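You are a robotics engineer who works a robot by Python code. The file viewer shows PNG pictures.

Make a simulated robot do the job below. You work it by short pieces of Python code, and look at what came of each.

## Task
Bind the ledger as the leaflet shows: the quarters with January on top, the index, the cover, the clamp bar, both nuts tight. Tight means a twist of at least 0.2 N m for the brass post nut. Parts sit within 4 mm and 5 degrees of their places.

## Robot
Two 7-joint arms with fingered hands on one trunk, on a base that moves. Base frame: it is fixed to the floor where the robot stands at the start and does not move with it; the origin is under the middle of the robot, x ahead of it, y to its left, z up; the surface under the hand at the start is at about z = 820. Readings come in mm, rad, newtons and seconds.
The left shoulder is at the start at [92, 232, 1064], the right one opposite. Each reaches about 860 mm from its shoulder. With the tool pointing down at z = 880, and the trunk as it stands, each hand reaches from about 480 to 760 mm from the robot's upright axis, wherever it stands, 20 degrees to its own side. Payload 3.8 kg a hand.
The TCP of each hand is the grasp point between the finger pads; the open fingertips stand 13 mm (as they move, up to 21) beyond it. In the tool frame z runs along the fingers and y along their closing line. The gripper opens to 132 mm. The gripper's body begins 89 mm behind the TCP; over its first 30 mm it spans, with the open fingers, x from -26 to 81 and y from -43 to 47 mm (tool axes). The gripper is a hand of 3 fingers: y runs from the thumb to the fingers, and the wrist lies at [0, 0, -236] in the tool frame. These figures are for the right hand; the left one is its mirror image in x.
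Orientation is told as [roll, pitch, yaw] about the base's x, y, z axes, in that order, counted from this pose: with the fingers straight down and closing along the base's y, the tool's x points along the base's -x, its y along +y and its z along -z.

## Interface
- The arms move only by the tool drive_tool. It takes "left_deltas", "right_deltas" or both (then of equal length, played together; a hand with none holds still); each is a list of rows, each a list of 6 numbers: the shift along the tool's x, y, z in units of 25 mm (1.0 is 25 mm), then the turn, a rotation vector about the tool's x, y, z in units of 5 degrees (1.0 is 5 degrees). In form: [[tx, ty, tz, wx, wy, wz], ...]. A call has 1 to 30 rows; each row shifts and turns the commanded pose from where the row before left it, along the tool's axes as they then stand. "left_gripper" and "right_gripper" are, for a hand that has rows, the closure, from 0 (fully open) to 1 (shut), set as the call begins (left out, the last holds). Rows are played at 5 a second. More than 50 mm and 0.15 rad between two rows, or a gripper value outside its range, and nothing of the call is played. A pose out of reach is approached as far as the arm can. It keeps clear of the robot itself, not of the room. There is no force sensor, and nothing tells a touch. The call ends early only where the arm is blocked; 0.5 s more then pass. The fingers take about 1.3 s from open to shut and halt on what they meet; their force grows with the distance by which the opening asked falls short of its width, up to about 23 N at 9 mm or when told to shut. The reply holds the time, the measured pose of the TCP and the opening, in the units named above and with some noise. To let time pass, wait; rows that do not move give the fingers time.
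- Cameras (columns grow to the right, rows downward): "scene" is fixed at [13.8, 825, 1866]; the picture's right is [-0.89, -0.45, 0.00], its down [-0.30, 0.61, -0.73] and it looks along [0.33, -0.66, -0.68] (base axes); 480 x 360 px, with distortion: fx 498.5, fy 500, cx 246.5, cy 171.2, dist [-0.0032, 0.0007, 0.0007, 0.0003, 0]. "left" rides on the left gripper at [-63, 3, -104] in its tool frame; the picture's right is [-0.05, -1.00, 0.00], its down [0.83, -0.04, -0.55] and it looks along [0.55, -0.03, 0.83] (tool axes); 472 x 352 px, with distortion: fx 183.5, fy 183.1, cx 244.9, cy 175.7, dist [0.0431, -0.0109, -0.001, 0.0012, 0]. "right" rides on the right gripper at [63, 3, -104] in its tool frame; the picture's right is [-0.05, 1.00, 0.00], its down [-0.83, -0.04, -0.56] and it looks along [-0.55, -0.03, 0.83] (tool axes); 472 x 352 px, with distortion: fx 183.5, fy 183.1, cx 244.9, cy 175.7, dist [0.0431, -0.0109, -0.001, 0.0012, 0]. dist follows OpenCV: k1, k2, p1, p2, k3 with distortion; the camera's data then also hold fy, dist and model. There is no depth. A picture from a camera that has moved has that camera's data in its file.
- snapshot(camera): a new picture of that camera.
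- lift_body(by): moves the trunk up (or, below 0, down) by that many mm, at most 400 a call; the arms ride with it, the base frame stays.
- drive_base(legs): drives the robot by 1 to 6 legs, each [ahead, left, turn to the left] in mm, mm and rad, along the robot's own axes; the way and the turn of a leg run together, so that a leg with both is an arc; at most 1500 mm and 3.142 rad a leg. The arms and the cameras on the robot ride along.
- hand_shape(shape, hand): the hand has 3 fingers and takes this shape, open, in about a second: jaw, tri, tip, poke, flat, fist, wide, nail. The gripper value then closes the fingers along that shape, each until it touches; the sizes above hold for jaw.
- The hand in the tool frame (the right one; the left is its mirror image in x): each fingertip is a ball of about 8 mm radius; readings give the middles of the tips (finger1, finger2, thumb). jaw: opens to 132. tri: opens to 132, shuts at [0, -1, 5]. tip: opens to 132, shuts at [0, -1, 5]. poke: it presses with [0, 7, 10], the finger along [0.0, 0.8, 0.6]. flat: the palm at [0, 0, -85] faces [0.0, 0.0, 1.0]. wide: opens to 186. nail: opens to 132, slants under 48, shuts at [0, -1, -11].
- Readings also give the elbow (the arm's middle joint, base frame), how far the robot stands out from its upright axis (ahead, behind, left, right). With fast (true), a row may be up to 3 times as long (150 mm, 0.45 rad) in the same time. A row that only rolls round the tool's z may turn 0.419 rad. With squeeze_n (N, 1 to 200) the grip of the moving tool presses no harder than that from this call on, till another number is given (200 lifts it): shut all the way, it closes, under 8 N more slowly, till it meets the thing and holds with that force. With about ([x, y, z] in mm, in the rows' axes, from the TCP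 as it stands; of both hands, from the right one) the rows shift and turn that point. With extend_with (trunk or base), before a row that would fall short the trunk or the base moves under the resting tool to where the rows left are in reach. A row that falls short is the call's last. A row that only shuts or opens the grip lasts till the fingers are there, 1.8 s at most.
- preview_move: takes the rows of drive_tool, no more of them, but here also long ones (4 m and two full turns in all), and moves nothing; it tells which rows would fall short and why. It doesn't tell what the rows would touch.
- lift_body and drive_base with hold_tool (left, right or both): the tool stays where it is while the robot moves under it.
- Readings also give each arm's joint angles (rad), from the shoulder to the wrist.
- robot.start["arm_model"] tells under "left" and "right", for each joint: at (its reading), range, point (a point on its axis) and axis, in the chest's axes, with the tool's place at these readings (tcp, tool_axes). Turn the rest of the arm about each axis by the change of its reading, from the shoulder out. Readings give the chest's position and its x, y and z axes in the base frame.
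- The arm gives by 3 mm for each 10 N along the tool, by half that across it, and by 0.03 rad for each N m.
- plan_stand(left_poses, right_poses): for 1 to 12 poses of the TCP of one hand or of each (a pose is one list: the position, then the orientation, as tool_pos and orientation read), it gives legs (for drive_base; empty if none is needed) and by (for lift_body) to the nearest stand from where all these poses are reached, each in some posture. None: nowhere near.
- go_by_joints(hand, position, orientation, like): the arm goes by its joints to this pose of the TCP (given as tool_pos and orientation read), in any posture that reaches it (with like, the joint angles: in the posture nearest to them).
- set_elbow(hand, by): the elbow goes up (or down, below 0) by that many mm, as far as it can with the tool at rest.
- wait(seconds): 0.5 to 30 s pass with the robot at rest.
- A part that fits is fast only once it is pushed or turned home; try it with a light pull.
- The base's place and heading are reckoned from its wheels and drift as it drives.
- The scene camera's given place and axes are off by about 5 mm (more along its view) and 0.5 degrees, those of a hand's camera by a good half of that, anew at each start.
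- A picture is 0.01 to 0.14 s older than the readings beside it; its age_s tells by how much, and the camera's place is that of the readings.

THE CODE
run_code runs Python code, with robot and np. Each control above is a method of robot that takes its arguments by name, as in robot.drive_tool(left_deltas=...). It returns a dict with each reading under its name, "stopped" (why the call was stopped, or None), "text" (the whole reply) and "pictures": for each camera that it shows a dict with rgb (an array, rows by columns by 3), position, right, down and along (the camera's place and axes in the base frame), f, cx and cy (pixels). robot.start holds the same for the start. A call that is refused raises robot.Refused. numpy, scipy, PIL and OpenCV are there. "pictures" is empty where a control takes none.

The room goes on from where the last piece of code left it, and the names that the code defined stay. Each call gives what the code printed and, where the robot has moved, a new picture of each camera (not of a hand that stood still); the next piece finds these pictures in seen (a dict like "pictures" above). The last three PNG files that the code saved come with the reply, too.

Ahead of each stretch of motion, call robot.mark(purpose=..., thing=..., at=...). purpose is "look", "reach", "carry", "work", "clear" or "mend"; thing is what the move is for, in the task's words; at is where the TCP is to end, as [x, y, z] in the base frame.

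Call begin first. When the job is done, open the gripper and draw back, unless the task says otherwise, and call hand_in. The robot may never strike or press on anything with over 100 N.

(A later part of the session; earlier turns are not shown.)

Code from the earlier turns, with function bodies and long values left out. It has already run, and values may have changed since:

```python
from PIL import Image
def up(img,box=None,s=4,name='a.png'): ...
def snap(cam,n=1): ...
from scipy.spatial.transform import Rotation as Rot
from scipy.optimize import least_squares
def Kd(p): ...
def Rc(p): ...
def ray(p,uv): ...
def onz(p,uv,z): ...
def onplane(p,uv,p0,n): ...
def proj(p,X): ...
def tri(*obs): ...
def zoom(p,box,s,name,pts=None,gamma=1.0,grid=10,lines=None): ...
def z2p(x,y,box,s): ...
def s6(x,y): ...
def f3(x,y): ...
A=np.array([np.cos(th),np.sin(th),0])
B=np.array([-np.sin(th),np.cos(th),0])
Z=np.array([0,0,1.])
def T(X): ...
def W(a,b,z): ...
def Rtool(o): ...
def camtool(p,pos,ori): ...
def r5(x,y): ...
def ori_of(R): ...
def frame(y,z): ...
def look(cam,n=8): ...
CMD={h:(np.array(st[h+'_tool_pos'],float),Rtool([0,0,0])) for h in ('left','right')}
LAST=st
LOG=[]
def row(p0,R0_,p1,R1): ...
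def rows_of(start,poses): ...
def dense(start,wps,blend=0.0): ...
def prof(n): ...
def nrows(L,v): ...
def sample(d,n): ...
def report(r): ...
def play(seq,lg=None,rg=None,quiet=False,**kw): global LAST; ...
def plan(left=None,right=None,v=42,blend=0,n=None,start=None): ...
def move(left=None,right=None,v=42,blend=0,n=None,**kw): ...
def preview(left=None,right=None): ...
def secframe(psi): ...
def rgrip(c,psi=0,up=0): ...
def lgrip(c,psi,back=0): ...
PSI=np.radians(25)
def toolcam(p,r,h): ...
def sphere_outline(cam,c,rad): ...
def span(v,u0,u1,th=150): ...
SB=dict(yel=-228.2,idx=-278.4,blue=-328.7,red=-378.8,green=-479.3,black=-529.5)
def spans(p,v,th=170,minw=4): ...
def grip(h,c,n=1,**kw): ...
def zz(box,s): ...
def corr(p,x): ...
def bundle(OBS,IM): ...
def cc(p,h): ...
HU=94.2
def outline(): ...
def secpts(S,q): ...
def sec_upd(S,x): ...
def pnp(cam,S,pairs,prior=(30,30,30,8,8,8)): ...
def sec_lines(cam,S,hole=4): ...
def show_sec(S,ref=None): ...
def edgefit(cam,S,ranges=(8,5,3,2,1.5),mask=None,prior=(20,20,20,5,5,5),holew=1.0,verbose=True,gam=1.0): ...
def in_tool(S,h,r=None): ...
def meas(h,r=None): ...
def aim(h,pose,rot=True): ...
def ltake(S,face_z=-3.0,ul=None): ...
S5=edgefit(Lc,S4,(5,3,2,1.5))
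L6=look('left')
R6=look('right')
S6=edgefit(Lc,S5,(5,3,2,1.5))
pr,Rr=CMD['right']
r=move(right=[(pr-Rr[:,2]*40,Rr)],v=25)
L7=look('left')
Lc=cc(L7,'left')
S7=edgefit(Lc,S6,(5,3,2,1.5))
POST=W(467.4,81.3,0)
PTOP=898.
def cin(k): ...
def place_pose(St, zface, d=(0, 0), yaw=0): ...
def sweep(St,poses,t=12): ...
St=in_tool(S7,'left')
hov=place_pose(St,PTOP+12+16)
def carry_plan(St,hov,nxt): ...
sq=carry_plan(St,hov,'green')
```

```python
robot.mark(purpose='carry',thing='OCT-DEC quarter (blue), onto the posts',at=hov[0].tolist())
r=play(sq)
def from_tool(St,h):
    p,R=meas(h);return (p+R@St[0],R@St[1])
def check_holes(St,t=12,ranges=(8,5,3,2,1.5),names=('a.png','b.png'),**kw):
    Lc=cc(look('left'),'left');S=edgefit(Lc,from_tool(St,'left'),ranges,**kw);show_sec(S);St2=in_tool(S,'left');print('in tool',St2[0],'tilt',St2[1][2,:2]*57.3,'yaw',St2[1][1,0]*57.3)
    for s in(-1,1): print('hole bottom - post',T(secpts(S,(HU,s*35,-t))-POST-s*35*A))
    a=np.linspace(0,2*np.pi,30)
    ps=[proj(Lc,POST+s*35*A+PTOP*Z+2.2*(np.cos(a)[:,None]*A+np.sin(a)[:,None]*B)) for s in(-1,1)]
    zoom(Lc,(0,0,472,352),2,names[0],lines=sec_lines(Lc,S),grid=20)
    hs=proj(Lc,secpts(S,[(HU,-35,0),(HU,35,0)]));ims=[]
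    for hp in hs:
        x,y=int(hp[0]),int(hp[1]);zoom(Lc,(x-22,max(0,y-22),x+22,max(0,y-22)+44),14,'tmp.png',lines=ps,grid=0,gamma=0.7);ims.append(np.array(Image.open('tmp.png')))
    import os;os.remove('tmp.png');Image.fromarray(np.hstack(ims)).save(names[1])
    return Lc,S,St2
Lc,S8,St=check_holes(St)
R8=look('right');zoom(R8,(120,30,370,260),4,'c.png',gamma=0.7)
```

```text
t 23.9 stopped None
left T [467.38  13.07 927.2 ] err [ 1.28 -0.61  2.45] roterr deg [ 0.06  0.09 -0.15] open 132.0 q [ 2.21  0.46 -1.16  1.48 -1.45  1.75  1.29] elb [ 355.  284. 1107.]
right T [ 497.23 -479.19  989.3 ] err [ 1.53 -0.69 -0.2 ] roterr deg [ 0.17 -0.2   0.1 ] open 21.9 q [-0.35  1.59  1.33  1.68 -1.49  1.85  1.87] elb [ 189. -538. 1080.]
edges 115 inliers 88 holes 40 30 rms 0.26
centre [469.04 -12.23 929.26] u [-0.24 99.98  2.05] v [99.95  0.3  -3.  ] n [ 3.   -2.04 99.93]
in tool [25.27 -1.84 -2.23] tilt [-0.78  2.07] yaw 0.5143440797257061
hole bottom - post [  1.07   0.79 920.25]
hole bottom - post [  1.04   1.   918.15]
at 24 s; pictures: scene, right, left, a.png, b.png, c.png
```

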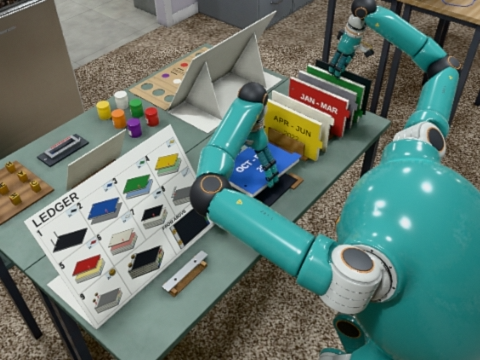

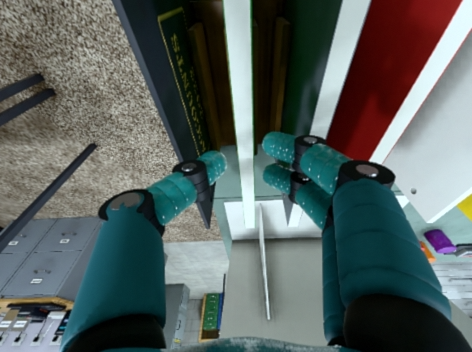

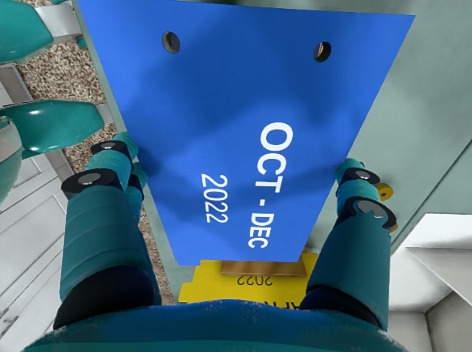

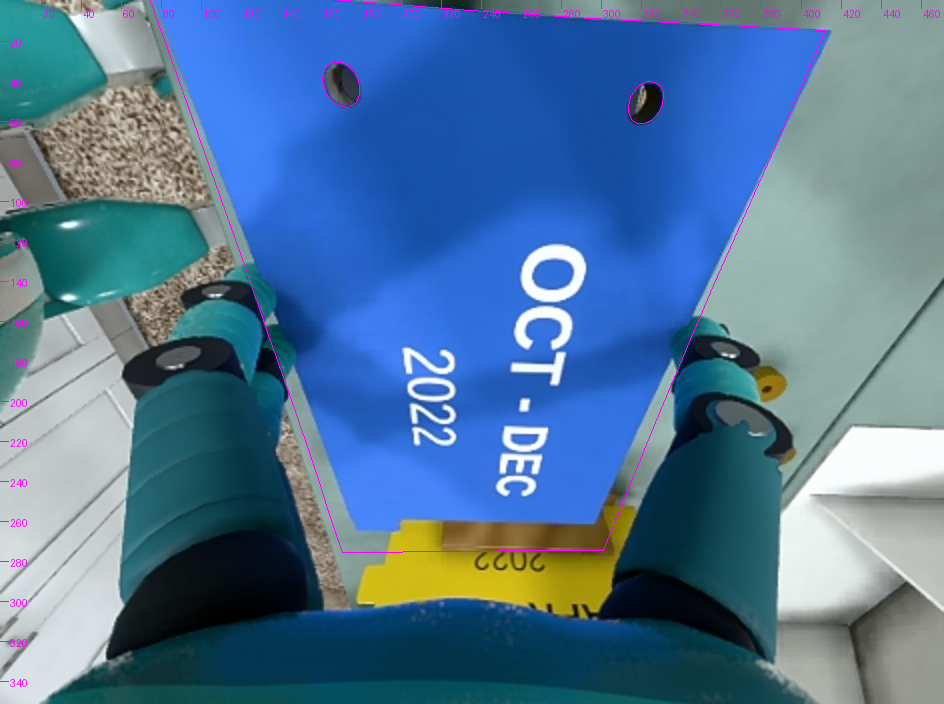

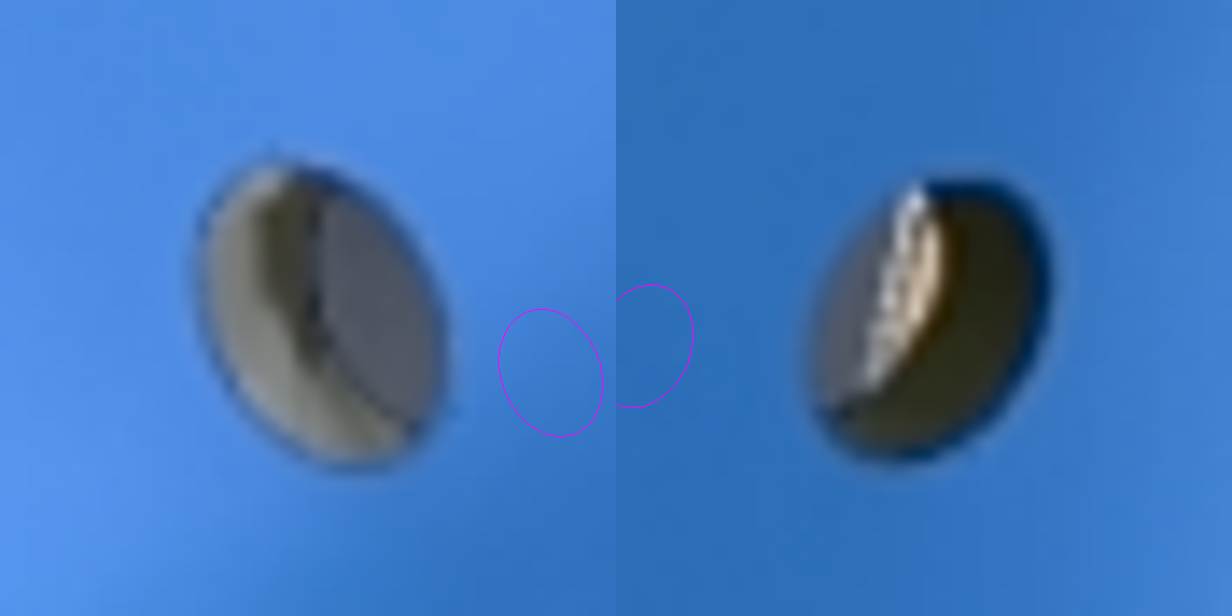

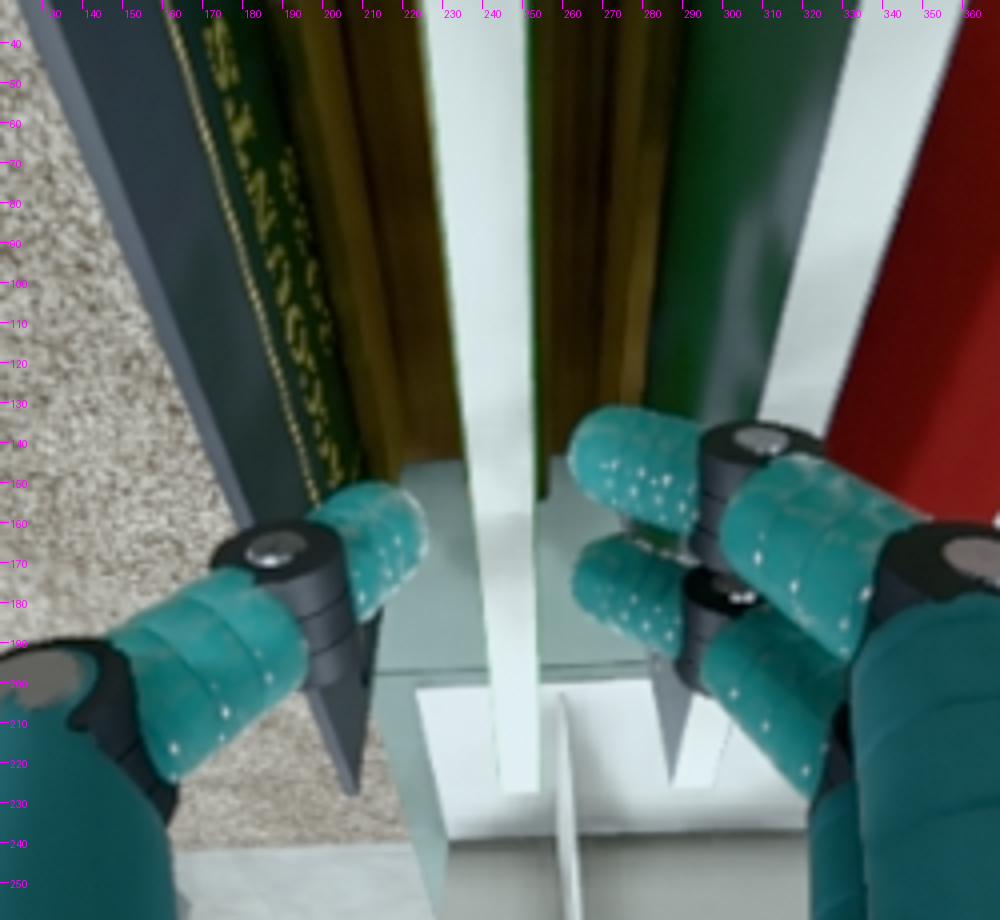

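```python
f2=zz((0,0),2)
S8=pnp(Lc,S8,[((108,70,0),f2(830,30)),((-108,70,0),f2(593,523)),((HU,-35,0),f2(341,84)),((HU,35,0),f2(645,102))],prior=(20,20,20,15,15,15));show_sec(S8)
St=in_tool(S8,'left')
Lc,S8,St=check_holes(St,ranges=(4,3,2,1.5))
print(LAST['left_fingertips'])
print('face z at grip',(St[0]+St[1][:,0]*26+St[1][:,1]*70),(St[0]+St[1][:,0]*14-St[1][:,1]*70),(St[0]+St[1][:,0]*38-St[1][:,1]*70))
S_=look('scene');zoom(S_,(200,110,330,220),9,'c.png',lines=sec_lines(cc(S_,'scene'),S8))
```

```text
pnp res [[0.0, 0.1], [0.5, -0.1], [-0.1, -0.4], [-0.1, 0.3]]
centre [468.28 -11.56 921.52] u [ 0.28 99.5  10.02] v [99.98 -0.08 -2.05] n [  2.04 -10.02  99.48]
edges 186 inliers 178 holes 40 35 rms 0.17
centre [468.38 -11.82 921.35] u [ 0.16 99.51  9.87] v [100.    -0.09  -0.73] n [ 0.72 -9.87 99.51]
in tool [24.92 -1.13  5.68] tilt [-5.26  0.77] yaw 0.25597846316480394
hole bottom - post [  1.04   1.84 918.96]
hole bottom - post [  1.04   1.77 918.45]
[[-11.2, 75.7, 4.5], [12.4, 74.9, 5.0], [-0.6, -76.4, 2.6]]
face z at grip [ -1.37 -71.01   4.23] [11.38 68.92  3.46] [-12.51  69.03   1.26]
at 24 s; pictures: a.png, b.png, c.png
```

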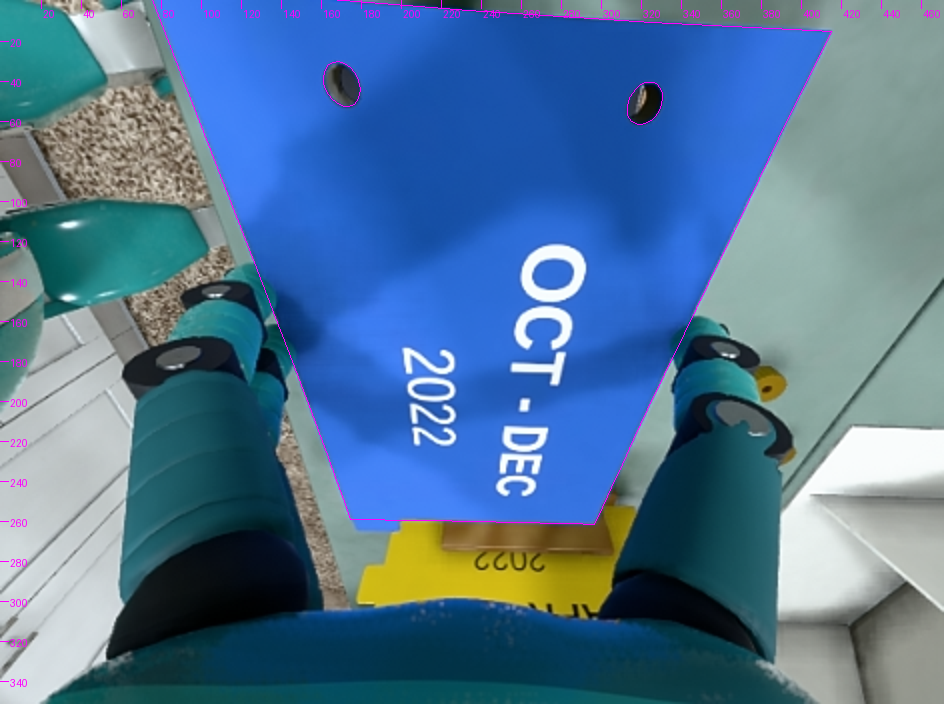

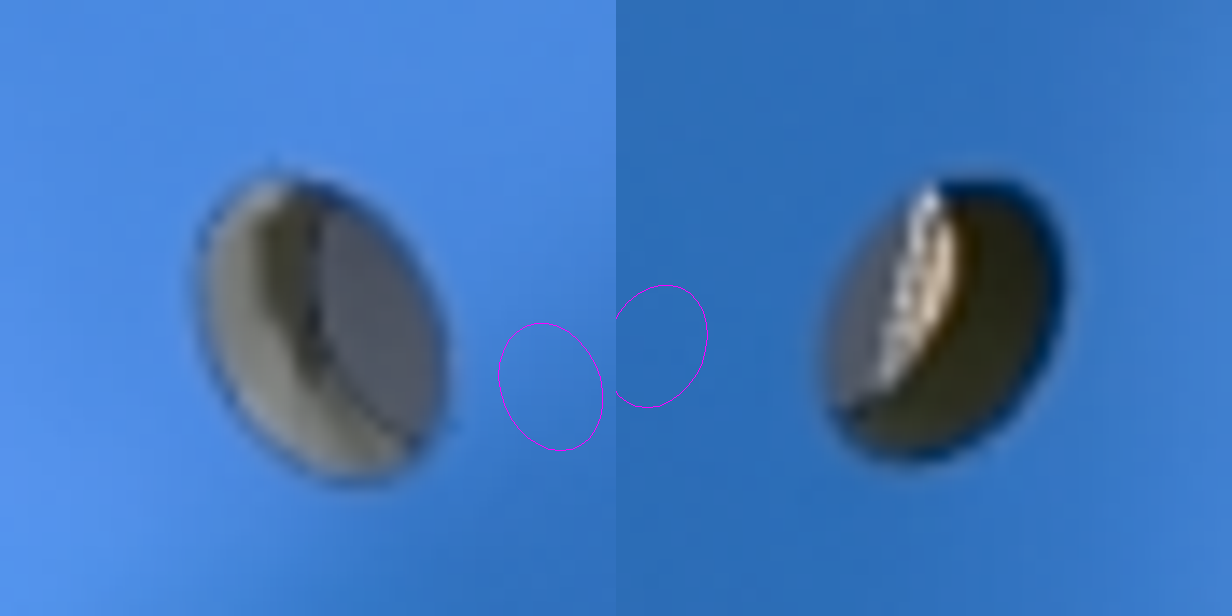

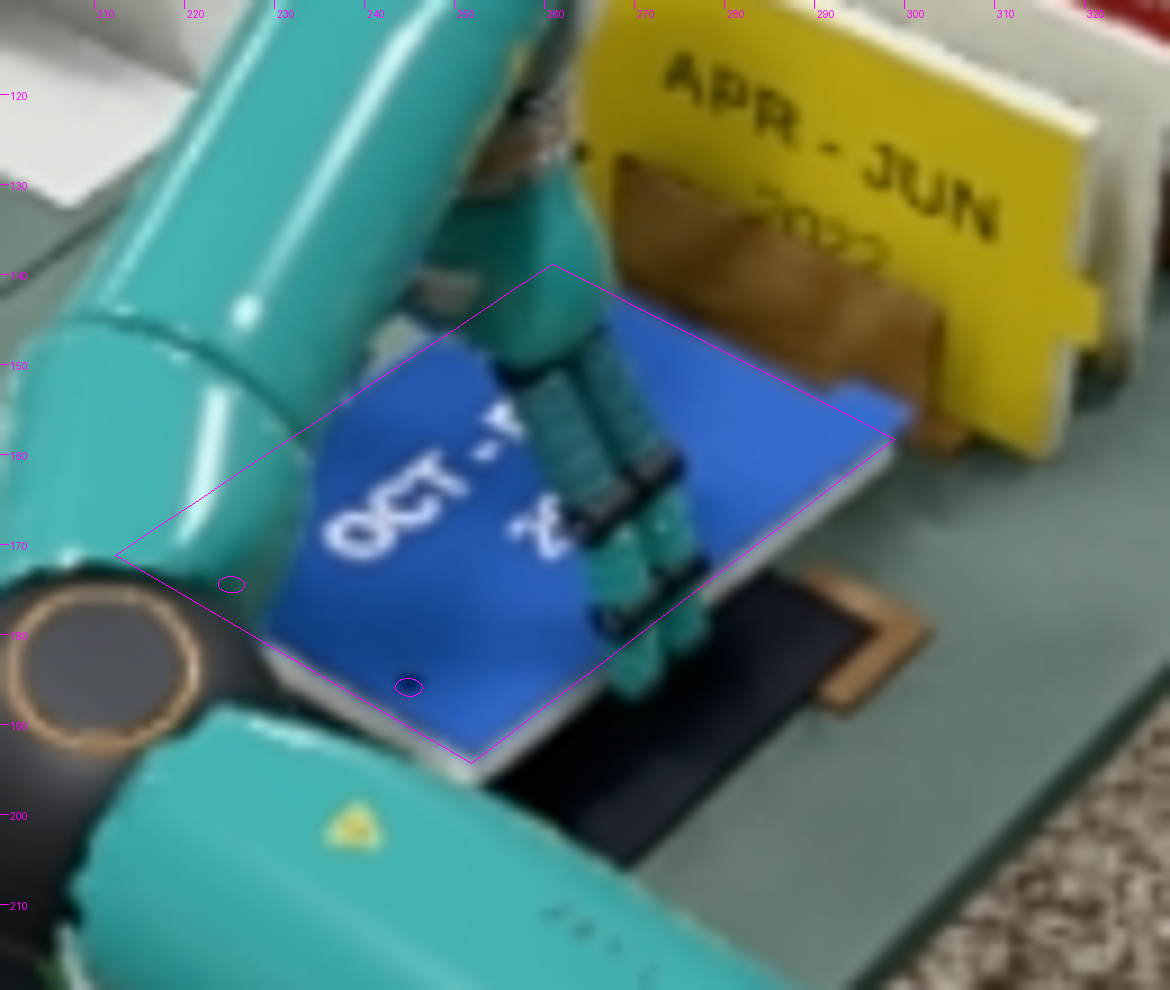

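```python
p0,R0_=CMD['left'];lat=W(-1.0,-1.5,0)
ps=[(p0+lat-Z*d,R0_) for d in (9,17,23,31,40)]
robot.mark(purpose='carry',thing='OCT-DEC quarter (blue), onto the posts',at=ps[-1][0].tolist())
r=play({'left':ps})
Lc,S9,St=check_holes(St,ranges=(8,5,3,2,1.5))
print(LAST['left_fingertips'])
def gripz(St,ul=26): print('face z at grip',(St[0]+St[1][:,0]*ul+St[1][:,1]*70),(St[0]+St[1][:,0]*(ul-12)-St[1][:,1]*70),(St[0]+St[1][:,0]*(ul+12)-St[1][:,1]*70))
gripz(St)
```

```text
t 25.2 stopped None
left T [465.94  12.64 887.  ] err [0.84 0.46 2.25] roterr deg [ 0.18  0.09 -0.15] open 132.0 q [ 2.15  0.46 -1.2   1.52 -1.5   1.7   1.31] elb [ 360.  288. 1084.]
right T [ 497.33 -479.17  989.3 ] err [ 1.63 -0.67 -0.2 ] roterr deg [ 0.17 -0.09  0.1 ] open 21.9 q [-0.35  1.59  1.33  1.68 -1.49  1.85  1.87] elb [ 189. -538. 1080.]
edges 185 inliers 172 holes 40 31 rms 0.16
centre [466.06 -13.47 882.09] u [ 0.08 99.42 10.74] v [100.     0.01  -0.83] n [  0.83 -10.74  99.42]
in tool [26.16 -0.26  4.68] tilt [-5.64  0.82] yaw 0.2977809528323081
hole bottom - post [ -1.36   0.17 880.57]
hole bottom - post [ -1.37   0.17 879.99]
[[-11.2, 75.7, 4.5], [12.4, 74.9, 5.0], [-0.6, -76.4, 2.6]]
face z at grip [ -0.18 -70.12   3.12] [12.69 69.8   2.29] [-11.19  69.92  -0.07]
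at 25 s; pictures: scene, left, a.png, b.png
```

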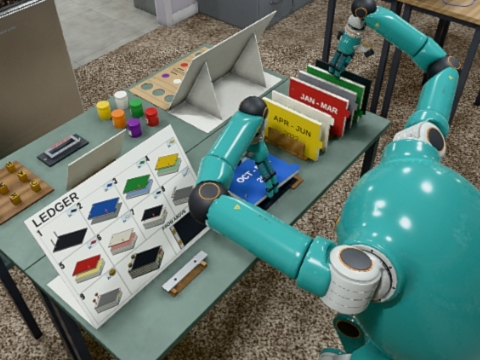

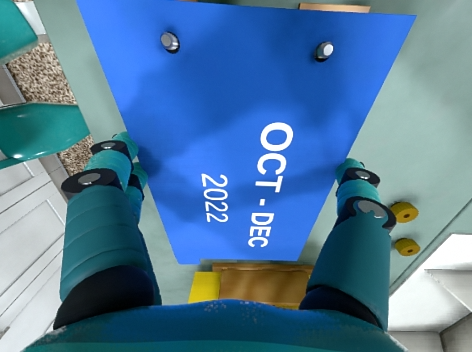

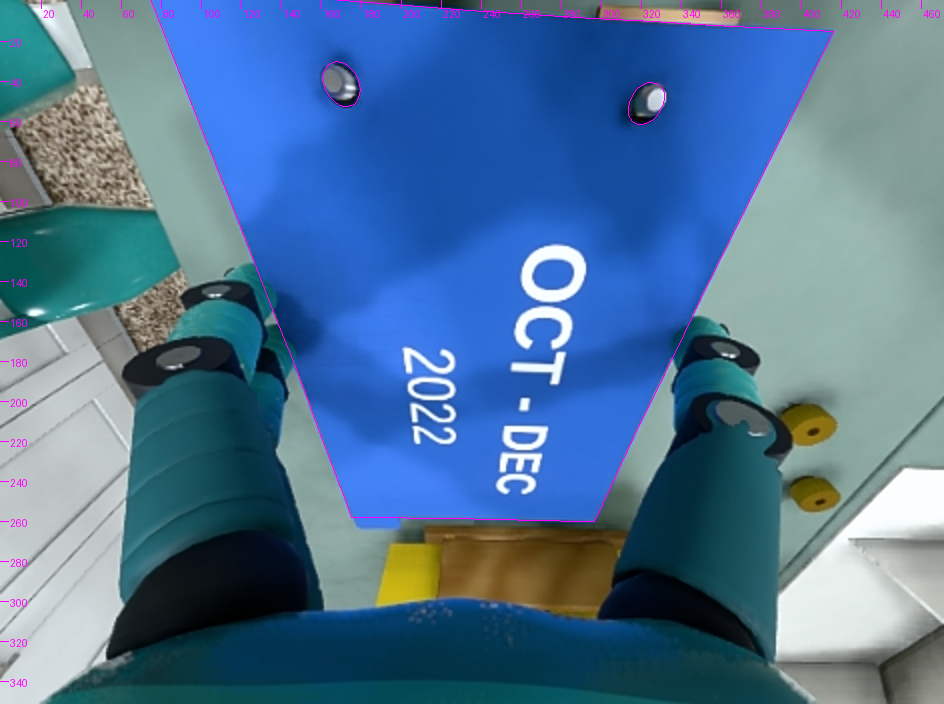

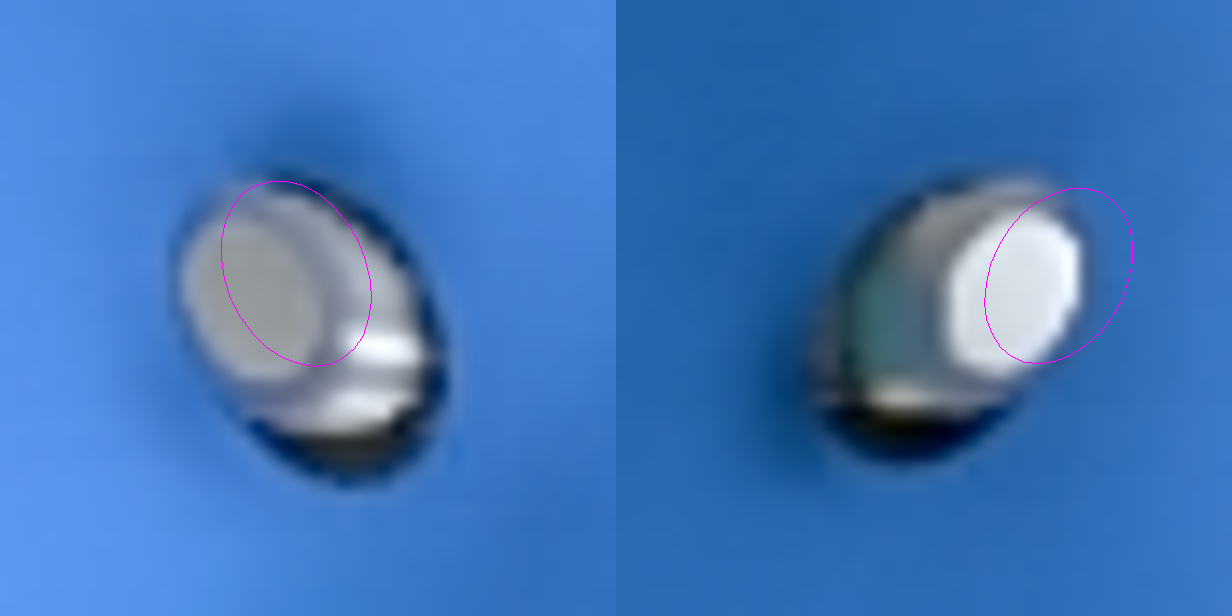

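```python
def level_down(S,t,ztop,frac=0.9,v=16):
    piv=secpts(S,(HU,0,-t/2));n=S[1][:,2];w=np.cross(n,Z)*frac;Q=Rot.from_rotvec(w).as_matrix()
    pm,Rm=meas('left');p0,R0_=CMD['left'];piv_c=piv+(p0-pm)
    dz=piv[2]-(ztop+t/2)
    p1=piv_c+Q@(p0-piv_c)
    return [(p1-Z*dz*0.45,Q@R0_),(p1-Z*dz,Q@R0_)]
wp=level_down(S9,11.6,824.0)
robot.mark(purpose='carry',thing='OCT-DEC quarter (blue), down the posts',at=wp[-1][0].tolist())
r=move(left=wp,v=16,blend=8)
Lc,S10,St=check_holes(St,ranges=(8,5,3,2,1.5));gripz(St)
for rr in LOG:
    for h in ('left','right'):
        if h in rr['pictures']: print(h,camtool(rr['pictures'][h],rr[h+'_tool_pos'],rr[h+'_orientation'])[0])
```

```text
t 26.9 stopped None
left T [464.86  13.32 840.4 ] err [-0.21  0.76  5.71] roterr deg [-0.13 -0.09 -0.06] open 132.1 q [ 2.03  0.5  -1.23  1.6  -1.57  1.55  1.31] elb [ 358.  310. 1052.]
right T [ 496.77 -478.98  989.4 ] err [ 1.07 -0.48 -0.1 ] roterr deg [ 0.06 -0.09  0.08] open 21.9 q [-0.35  1.59  1.32  1.68 -1.49  1.84  1.87] elb [ 184. -537. 1084.]
edges 164 inliers 151 holes 29 26 rms 0.18
centre [466.51 -13.17 838.62] u [  0.14 100.     0.04] v [100.    -0.14  -0.17] n [  0.17  -0.04 100.  ]
in tool [26.19 -1.73  4.26] tilt [-5.35  1.05] yaw 0.15095348225693692
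hole bottom - post [ -0.77  -0.21 826.72]
hole bottom - post [ -0.77  -0.31 826.6 ]
face z at grip [  0.   -71.65   3.12] [12.56 68.3   1.67] [-11.33  68.36  -0.57]
at 27 s; pictures: scene, left, a.png, b.png
```

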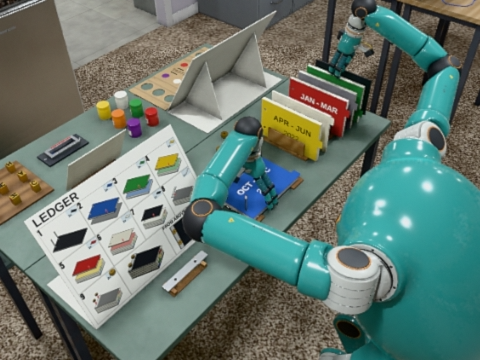

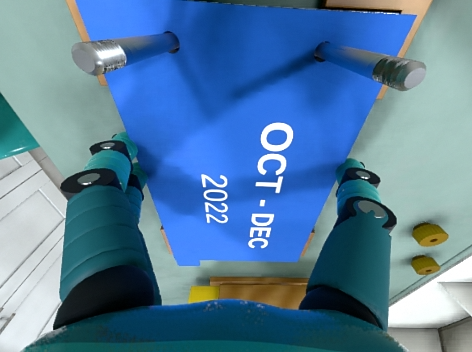

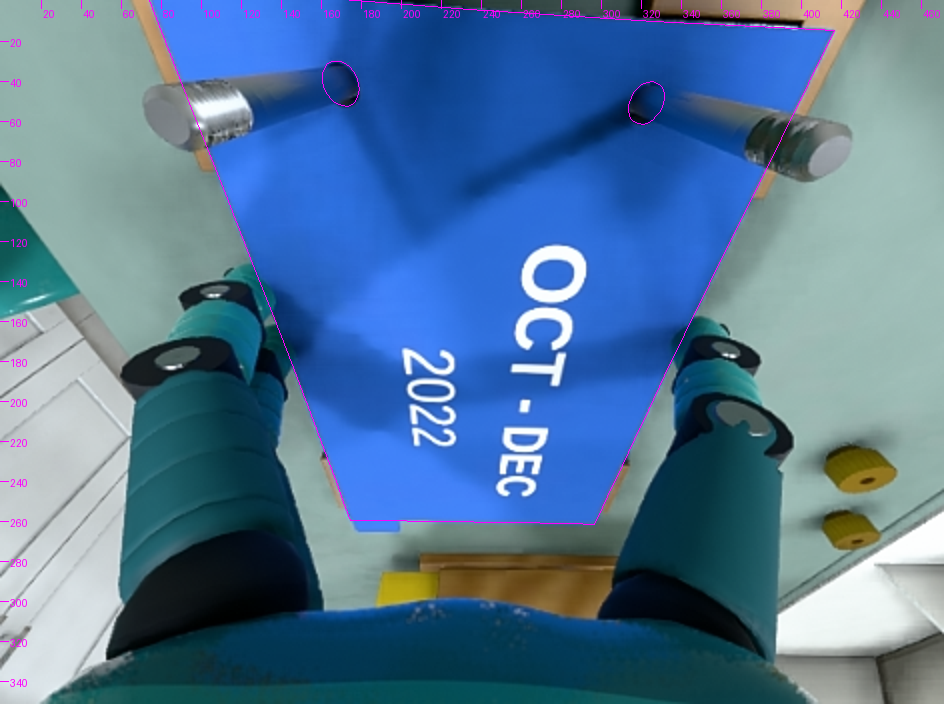

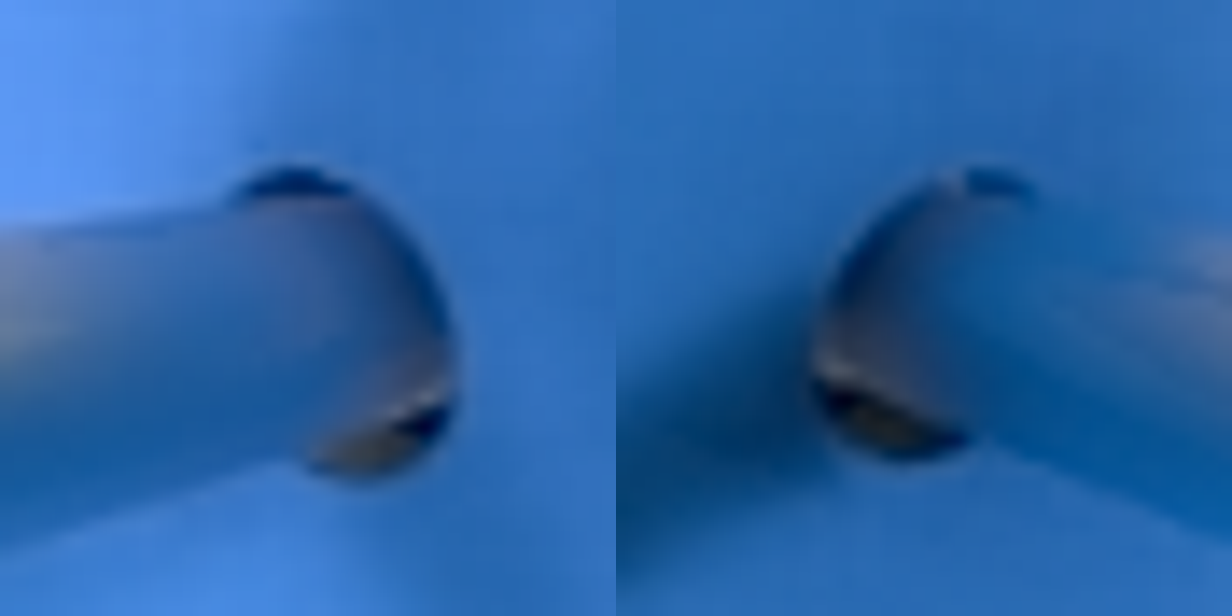

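```python
UR=-18;UL=20
def release_and_reach(k,lopen=0.11):
    pl,Rl=CMD['left'];up_=(pl+Z*75,Rl)
    robot.mark(purpose='clear',thing='the placed section',at=up_[0].tolist())
    grip('left',lopen,quiet=True)
    if k is None: return move(left=[up_],v=25)
    robot.mark(purpose='reach',thing=NAME[k],at=rgrip(cin(k))[0].tolist())
    return move(left=[up_],right=[rgrip(cin(k))],v=25)
NAME=dict(blue='OCT-DEC quarter (blue)',green='JUL-SEP quarter (green)',yel='APR-JUN quarter (yellow)',red='JAN-MAR quarter (red)',idx='index',black='cover')
r=release_and_reach('green')
L_=cc(look('left'),'left');R_=cc(look('right'),'right')
Sb=edgefit(L_,S10,(4,3,2,1.5));show_sec(Sb)
zoom(L_,(100,0,400,280),3,'a.png',lines=sec_lines(L_,Sb));zoom(R_,(120,60,370,260),4,'b.png',gamma=0.7)
```

```text
t 30.4 stopped None
left T [464.52  12.11 910.9 ] err [-0.55 -0.45  1.21] roterr deg [-0.07 -0.09 -0.06] open 165.9 q [ 2.14  0.52 -1.15  1.56 -1.47  1.65  1.3 ] elb [ 355.  309. 1092.]
right T [ 489.88 -478.92  959.  ] err [ 0.18 -0.42 -0.5 ] roterr deg [ 0.06 -0.2   0.08] open 21.9 q [-0.36  1.53  1.27  1.75 -1.51  1.78  1.88] elb [ 173. -540. 1067.]
edges 193 inliers 181 holes 30 27 rms 0.15
centre [466.09 -13.1  838.71] u [  0.04 100.    -0.04] v [100.    -0.04   0.23] n [ -0.23   0.04 100.  ]
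at 30 s; pictures: scene, right, left, a.png, b.png
```

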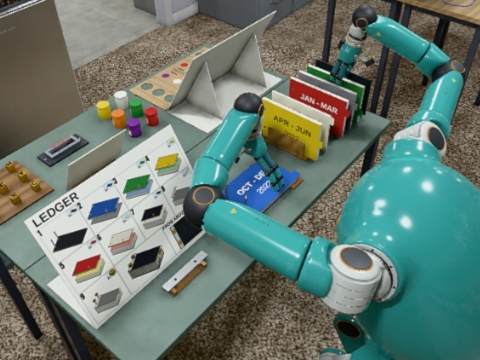

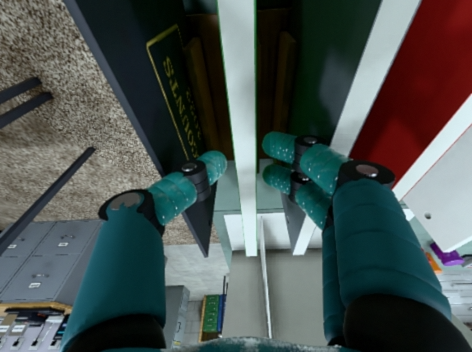

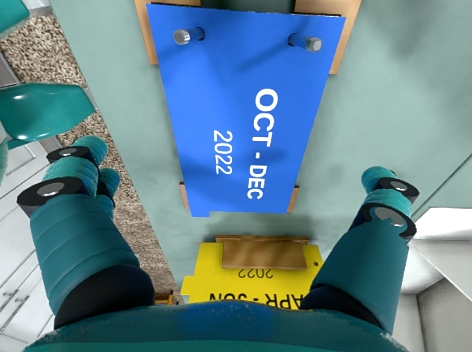

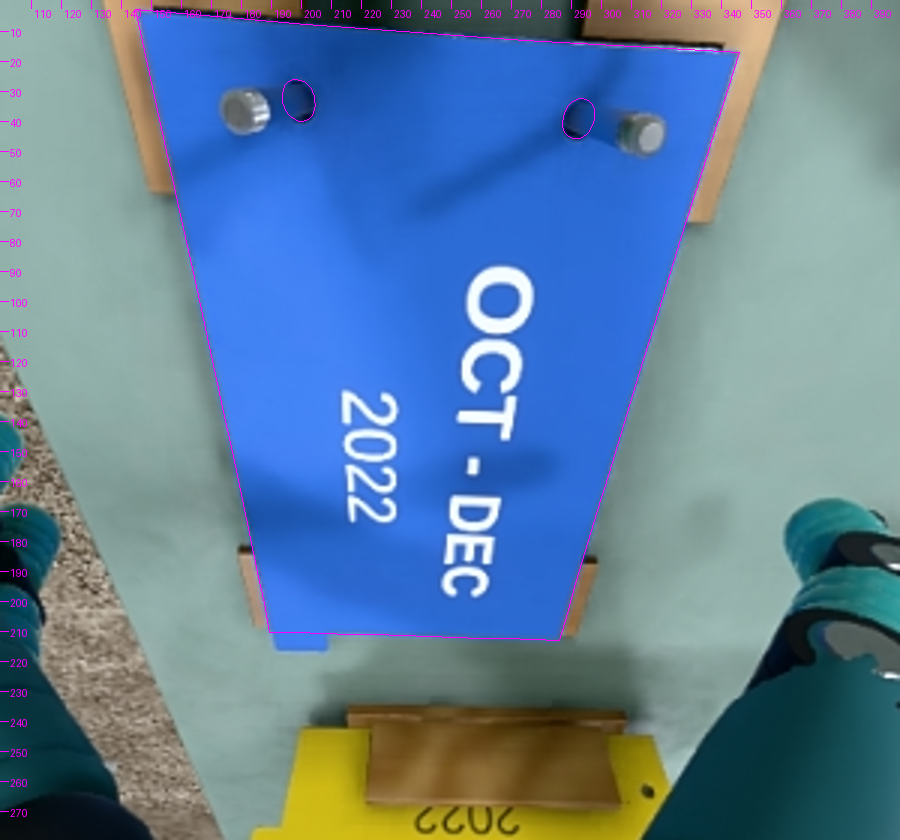

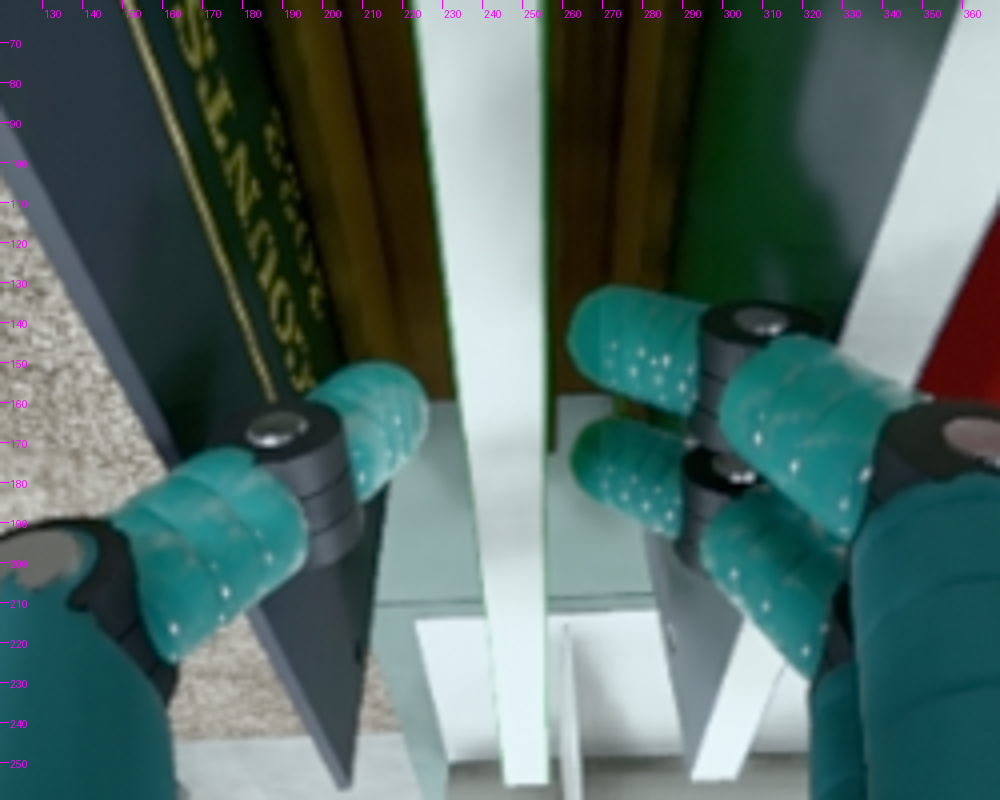

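```python
POST=W(466.6,81.1,0)
HC=W(512,-149,1061)
def fetch(k,**kw):
    grip('right',1.0,quiet=True,**kw);print('opening',LAST['right_opening'],LAST['right_fingertips'])
    robot.mark(purpose='carry',thing=NAME[k]+', to the left hand',at=rgrip(HC,PSI)[0].tolist())
    pl,Rl=CMD['left'];wait=lgrip(HC,PSI,85);w=Rot.from_matrix(Rl.T@wait[1]).as_rotvec()
    lw=[(pl+0.3*(wait[0]-pl)+Z*25,Rl@Rot.from_rotvec(0.2*w).as_matrix()),wait]
    sq=plan(left=lw,right=[rgrip(cin(k),0,178),rgrip(HC+Z*4,PSI),rgrip(HC,PSI)],v=36,blend=22)
    return play(sq)
def see_offer(St_r,ranges=(8,6,5,3,2,1.5),**kw):
    Lc=cc(look('left'),'left');S=edgefit(Lc,from_tool(St_r,'right'),ranges,**kw);show_sec(S);print('in right tool',in_tool(S,'right')[0],in_tool(S,'right')[1][1]*57.3)
    Rq=cc(look('right'),'right')
    zoom(Lc,(120,0,380,280),4,'a.png',lines=sec_lines(Lc,S));zoom(Rq,(180,0,330,280),3,'b.png',lines=sec_lines(Rq,S)[:4])
    return Lc,S
St_r=(np.array([-1.16,5.2,63.65]),Rtool([0,0,0]))
p_,R_m=np.array(LOG[5]['right_tool_pos']),Rtool(LOG[5]['right_orientation']);print(T(p_))
St_r=(R_m.T@(S5[0]-p_),R_m.T@S5[1]);print(St_r)
r=fetch('green')
Lc,So=see_offer(St_r)
```

```text
[ 497.   -157.01 1123.4 ]
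(array([-1.47,  5.64, 63.79]), array([[-0.97, -0.25,  0.  ],
       [-0.  ,  0.01,  1.  ],
       [ 0.25, -0.97,  0.01]]))
opening 6.2 [[11.7, 12.7, 4.5], [-12.0, 11.3, 5.5], [0.6, -11.6, 3.7]]
t 33.7 stopped None
left T [476.23 -21.53 996.5 ] err [-17.98  41.99 -64.5 ] roterr deg [29.96 51.82 30.02] open 165.9 q [ 2.12  0.69 -1.    1.92 -1.74  1.36  1.18] elb [ 336.  362. 1104.]
right T [ 490.09 -478.46 1115.2 ] err [  -5.6  -321.86   -7.8 ] roterr deg [  0.08   0.16 -24.85] open 6.5 q [-1.15  1.76  2.28  1.41 -1.41  2.02  1.8 ] elb [ 207. -510. 1165.]
edges 125 inliers 90 holes 12 7 rms 0.29
centre [ 504.31 -476.6  1049.63] u [99.23 10.36 -6.77] v [  9.56 -29.38  95.11] n [-7.87 95.02 30.14]
in right tool [-0.45  1.7  67.09] [  5.79 -16.74  54.49]
at 34 s; pictures: scene, right, left, a.png, b.png
```

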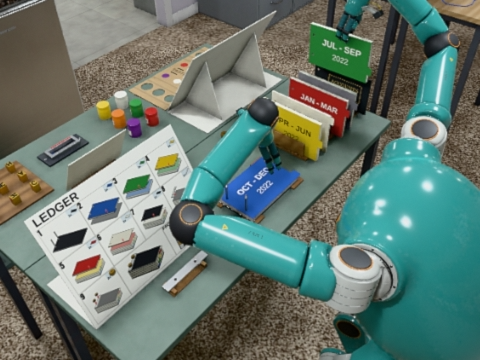

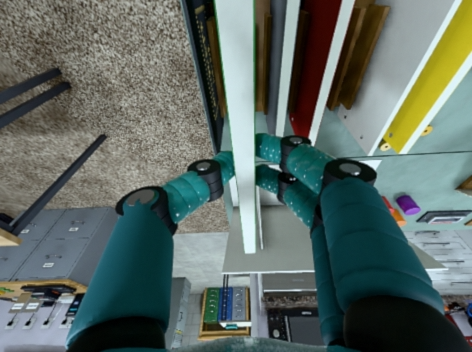

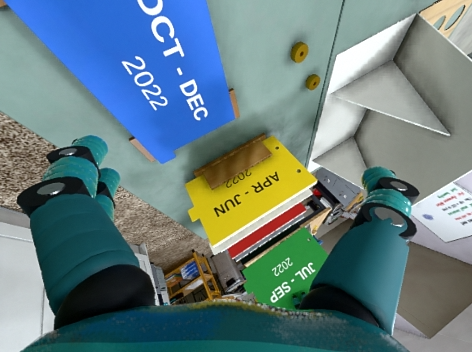

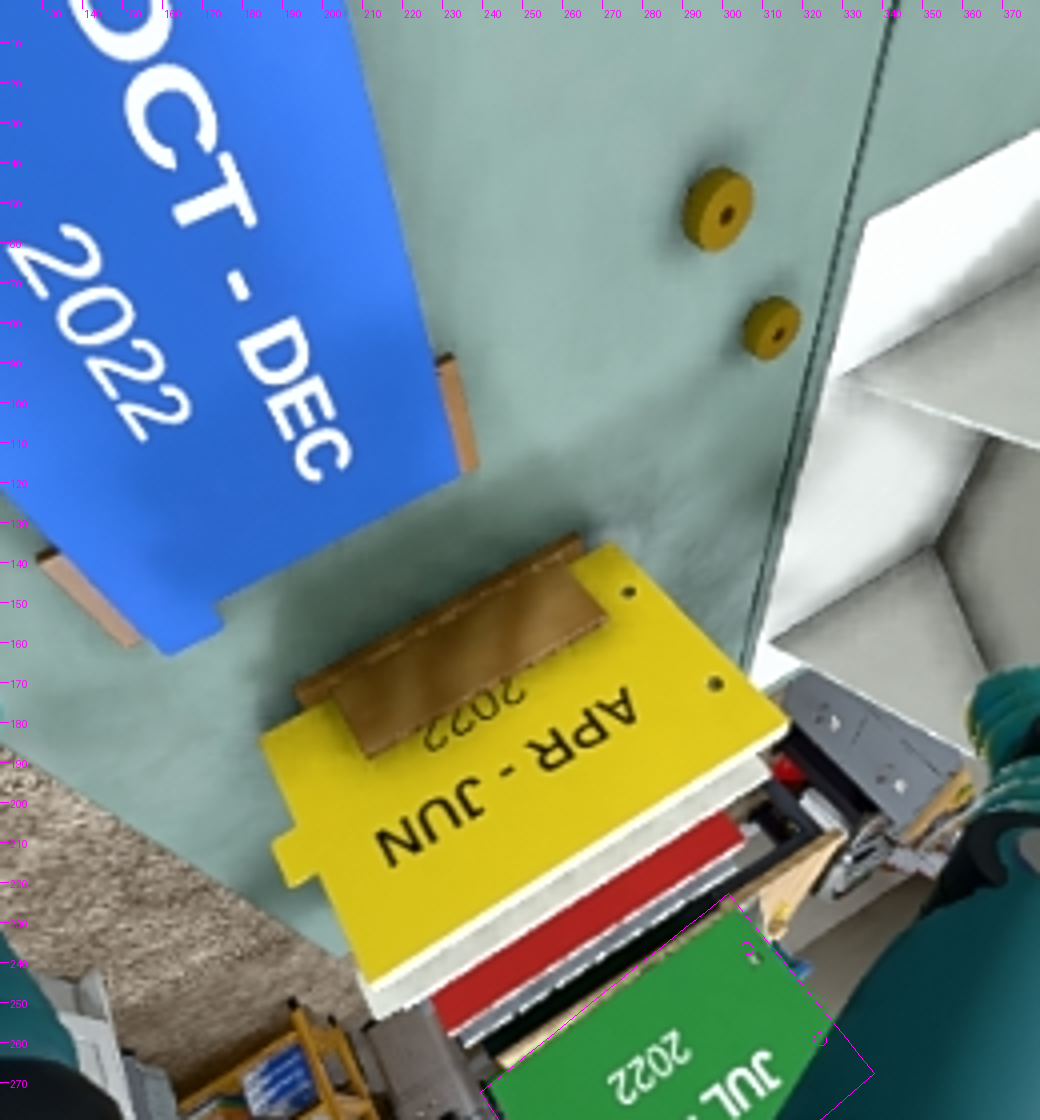

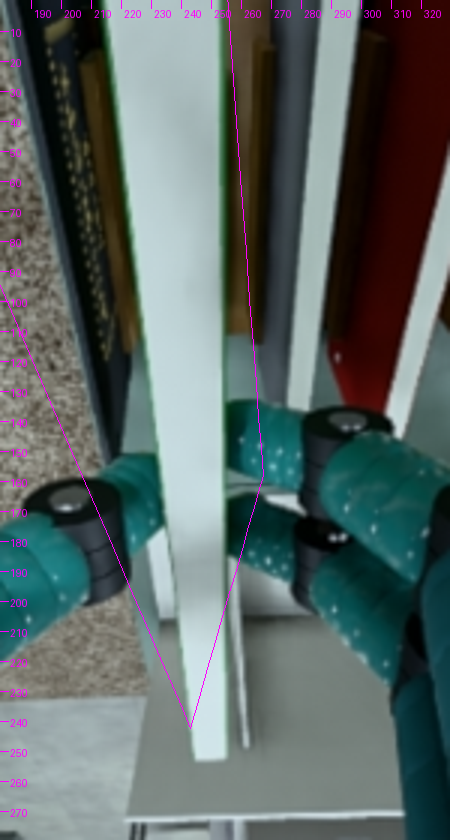

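```python
print(LAST['text'])
```

```text
time_s: 33.7
left_tool_pos: [459.4, -127.3, 996.5]
left_orientation: [-0.563, 0.275, 0.94]
left_opening: 165.9
left_shape: wide
left_fingertips: [[-12.2, 90.5, -6.4], [11.5, 90.4, -5.3], [0.3, -92.4, -6.7]]
left_joint angles: [2.115, 0.689, -1.002, 1.918, -1.74, 1.36, 1.182]
left_elbow: [407.9, 277.9, 1103.9]
right_tool_pos: [370.9, -575.8, 1115.2]
right_orientation: [0.002, -0.207, -0.223]
right_opening: 6.5
right_shape: jaw
right_fingertips: [[11.9, 11.3, 4.7], [-12.0, 11.3, 5.5], [0.6, -11.6, 3.7]]
right_joint angles: [-1.152, 1.765, 2.281, 1.405, -1.412, 2.019, 1.801]
right_elbow: [88.2, -542.9, 1165.1]
right hand out of reach, approached as far as the arm can: row 7 (row 7: joint 1, 6 at its end (1 is at the shoulder); short by 17.0 mm and 0.0 rad)
left joints allow a turn about the tool's z of: [4.189, -2.094]
right joints allow a turn about the tool's z of: [1.047, -4.712]
trunk travel left (down, up): [-350.0, 132.0]
robot x, y, heading: [-1.6, 1.6, 0.001]
stands out: [545.0, 280.0, 340.0, 632.0]
chest position: [46.8, 0.6, 1050.2]
chest axes: [[0.8742, 0.0001, -0.4855], [0.0, 1.0, 0.0002], [0.4855, -0.0002, 0.8742]]
at 34 s; pictures: none, as the robot has not moved
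```

```python
r=robot.preview_move(left_deltas=[[0]*6],right_deltas=[[0]*6]);print(r['text'])
for h in ('left','right'):
    p,R=meas(h);print(h,(p+np.array(LAST[h+'_fingertips'])@R.T).round(1))
AM=robot.start['arm_model']
def fk(h,q,r=None):
    r=r or LAST;m=AM[h];R=np.eye(3);t=np.zeros(3);pts=[];axs=[]
    for i in range(7):
        a=np.array(m['axis'][i]);p=np.array(m['point'][i]);pts.append(R@p+t);axs.append(R@a)
        Q=Rot.from_rotvec(a*(q[i]-m['at'][i])).as_matrix();t=R@(p-Q@p)+t;R=R@Q
    C=np.array(r['chest axes']).T;c=np.array(r['chest position'])
    return c+C@(R@np.array(m['tcp'])+t),C@R@np.array(m['tool_axes']).T,[c+C@p for p in pts],[C@a for a in axs]
for h in ('left','right'):
    p,R,pts,axs=fk(h,LAST[h+'_joint angles']);print(p,meas(h)[0],np.degrees(Rot.from_matrix(R@meas(h)[1].T).magnitude()),pts[3])
def ik(h,pose,q0,fix=None):
    lo,hi=np.array(AM[h]['range']).T
    def f(q):
        p,R,pts,_=fk(h,q);return np.r_[p-pose[0],300*Rot.from_matrix(R@pose[1].T).as_rotvec(),0.3*(q-q0),(100*(q[fix[0]]-fix[1]) if fix else 0)]
    s=least_squares(f,np.clip(q0,lo+1e-3,hi-1e-3),bounds=(lo,hi));return s.x,np.linalg.norm(s.fun[:6])
for k,upv in (('green',156),('green',170),('black',0),('black',165)):
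  print(k,upv)
  for q1 in (-1.1,-.5,0,.5,1,1.5,2):
    q,e=ik('right',rgrip(cin(k),0,upv),np.array([q1,1.9,1.1-q1,1.5,-1.3,1.8,1.9]),(0,q1));print(q,round(e,1),T(fk('right',q)[2][3]).round())
```

```text
every row is in reach
left fingertips at the last pose, as now bent (base frame): [[396.0, -80.0, 951.0], [383.0, -99.0, 957.0], [530.0, -159.0, 1050.0]]
right fingertips at the last pose, as now bent (base frame): [[363.0, -561.0, 1109.0], [386.0, -566.0, 1114.0], [369.0, -586.0, 1112.0]]
left [[ 394.9  -80.1  951.9]
 [ 381.8  -99.1  957.5]
 [ 528.2 -159.5 1049.5]]
right [[ 363.  -562.4 1108.2]
 [ 386.  -567.6 1112.3]
 [ 368.5 -587.1 1111.4]]
[ 460.47 -126.07  997.41] [ 459.4 -127.3  996.5] 0.058163379953562445 [ 411.31  278.   1104.19]
[ 371.14 -574.31 1116.39] [ 370.9 -575.8 1115.2] 0.06549291360120292 [  89.64 -543.46 1162.68]
green 156
[-1.11  1.75  2.23  1.42 -1.41  2.01  1.8 ] 2.5 [ 206. -511. 1161.]
[-0.61  1.75  1.79  1.46 -1.46  2.01  1.83] 23.7 [ 211. -518. 1134.]
[-0.2   1.77  1.41  1.44 -1.51  2.01  1.82] 42.9 [ 230. -514. 1122.]
[ 0.66  2.08  0.31  1.13 -1.29  2.01  1.66] 46.3 [ 249. -474. 1194.]
[ 1.    2.54 -0.62  1.43 -0.74  1.52  1.49] 0.0 [ 153. -433. 1278.]
[ 1.5   2.23 -0.61  1.46 -1.16  1.84  1.72] 0.0 [ 182. -494. 1198.]
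[ 2.    2.11 -0.89  1.49 -1.34  2.01  1.78] 0.9 [ 207. -506. 1161.]
green 170
[-1.14  1.75  2.29  1.41 -1.41  2.01  1.8 ] 10.9 [ 204. -511. 1163.]
[-0.64  1.76  1.84  1.45 -1.46  2.01  1.82] 31.9 [ 212. -516. 1137.]
[-0.2   1.8   1.42  1.4  -1.51  2.01  1.81] 50.5 [ 234. -511. 1127.]
[ 0.68  2.12  0.26  1.1  -1.25  2.01  1.64] 41.2 [ 244. -469. 1206.]
[ 1.    2.51 -0.57  1.38 -0.76  1.58  1.5 ] 0.0 [ 157. -436. 1275.]
[ 1.5   2.18 -0.52  1.41 -1.21  1.92  1.73] 0.0 [ 193. -494. 1193.]
[ 1.96  2.11 -0.84  1.48 -1.33  2.01  1.78] 9.4 [ 205. -506. 1163.]
black 0
[-1.1   1.54  1.67  1.6  -1.32  1.48  1.67] 0.0 [ 145. -530. 1147.]
[-0.5   1.53  1.35  1.61 -1.51  1.73  1.71] 0.0 [ 162. -540. 1082.]
[-0.    1.45  1.12  1.62 -1.7   1.97  1.7 ] 0.0 [ 194. -536. 1022.]
[ 0.19  1.43  1.    1.58 -1.79  2.01  1.68] 20.1 [ 216. -529. 1007.]
[ 1.    2.49 -1.03  1.66 -0.72  1.06  1.35] 0.0 [ 161. -450. 1261.]
[ 1.5   2.37 -1.2   1.67 -1.06  1.27  1.54] 0.0 [ 144. -494. 1202.]
[ 2.    2.32 -1.45  1.68 -1.29  1.48  1.63] 0.0 [ 145. -517. 1148.]
black 165
[-1.14  1.74  2.25  1.26 -1.48  2.01  1.62] 8.8 [ 202. -512. 1162.]
[-0.64  1.74  1.83  1.31 -1.54  2.01  1.64] 30.5 [ 208. -518. 1135.]
[-0.21  1.79  1.43  1.24 -1.61  2.01  1.62] 50.7 [ 233. -512. 1126.]
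[ 0.63  2.12  0.24  0.88 -1.3   2.01  1.41] 38.7 [ 248. -469. 1204.]
[ 1.    2.46 -0.63  1.23 -0.79  1.61  1.36] 0.0 [ 168. -446. 1264.]
[ 1.5   2.19 -0.6   1.26 -1.24  1.91  1.55] 0.0 [ 192. -495. 1193.]
[ 1.97  2.12 -0.88  1.33 -1.4   2.01  1.6 ] 7.6 [ 204. -507. 1162.]
at 34 s; pictures: scene
```

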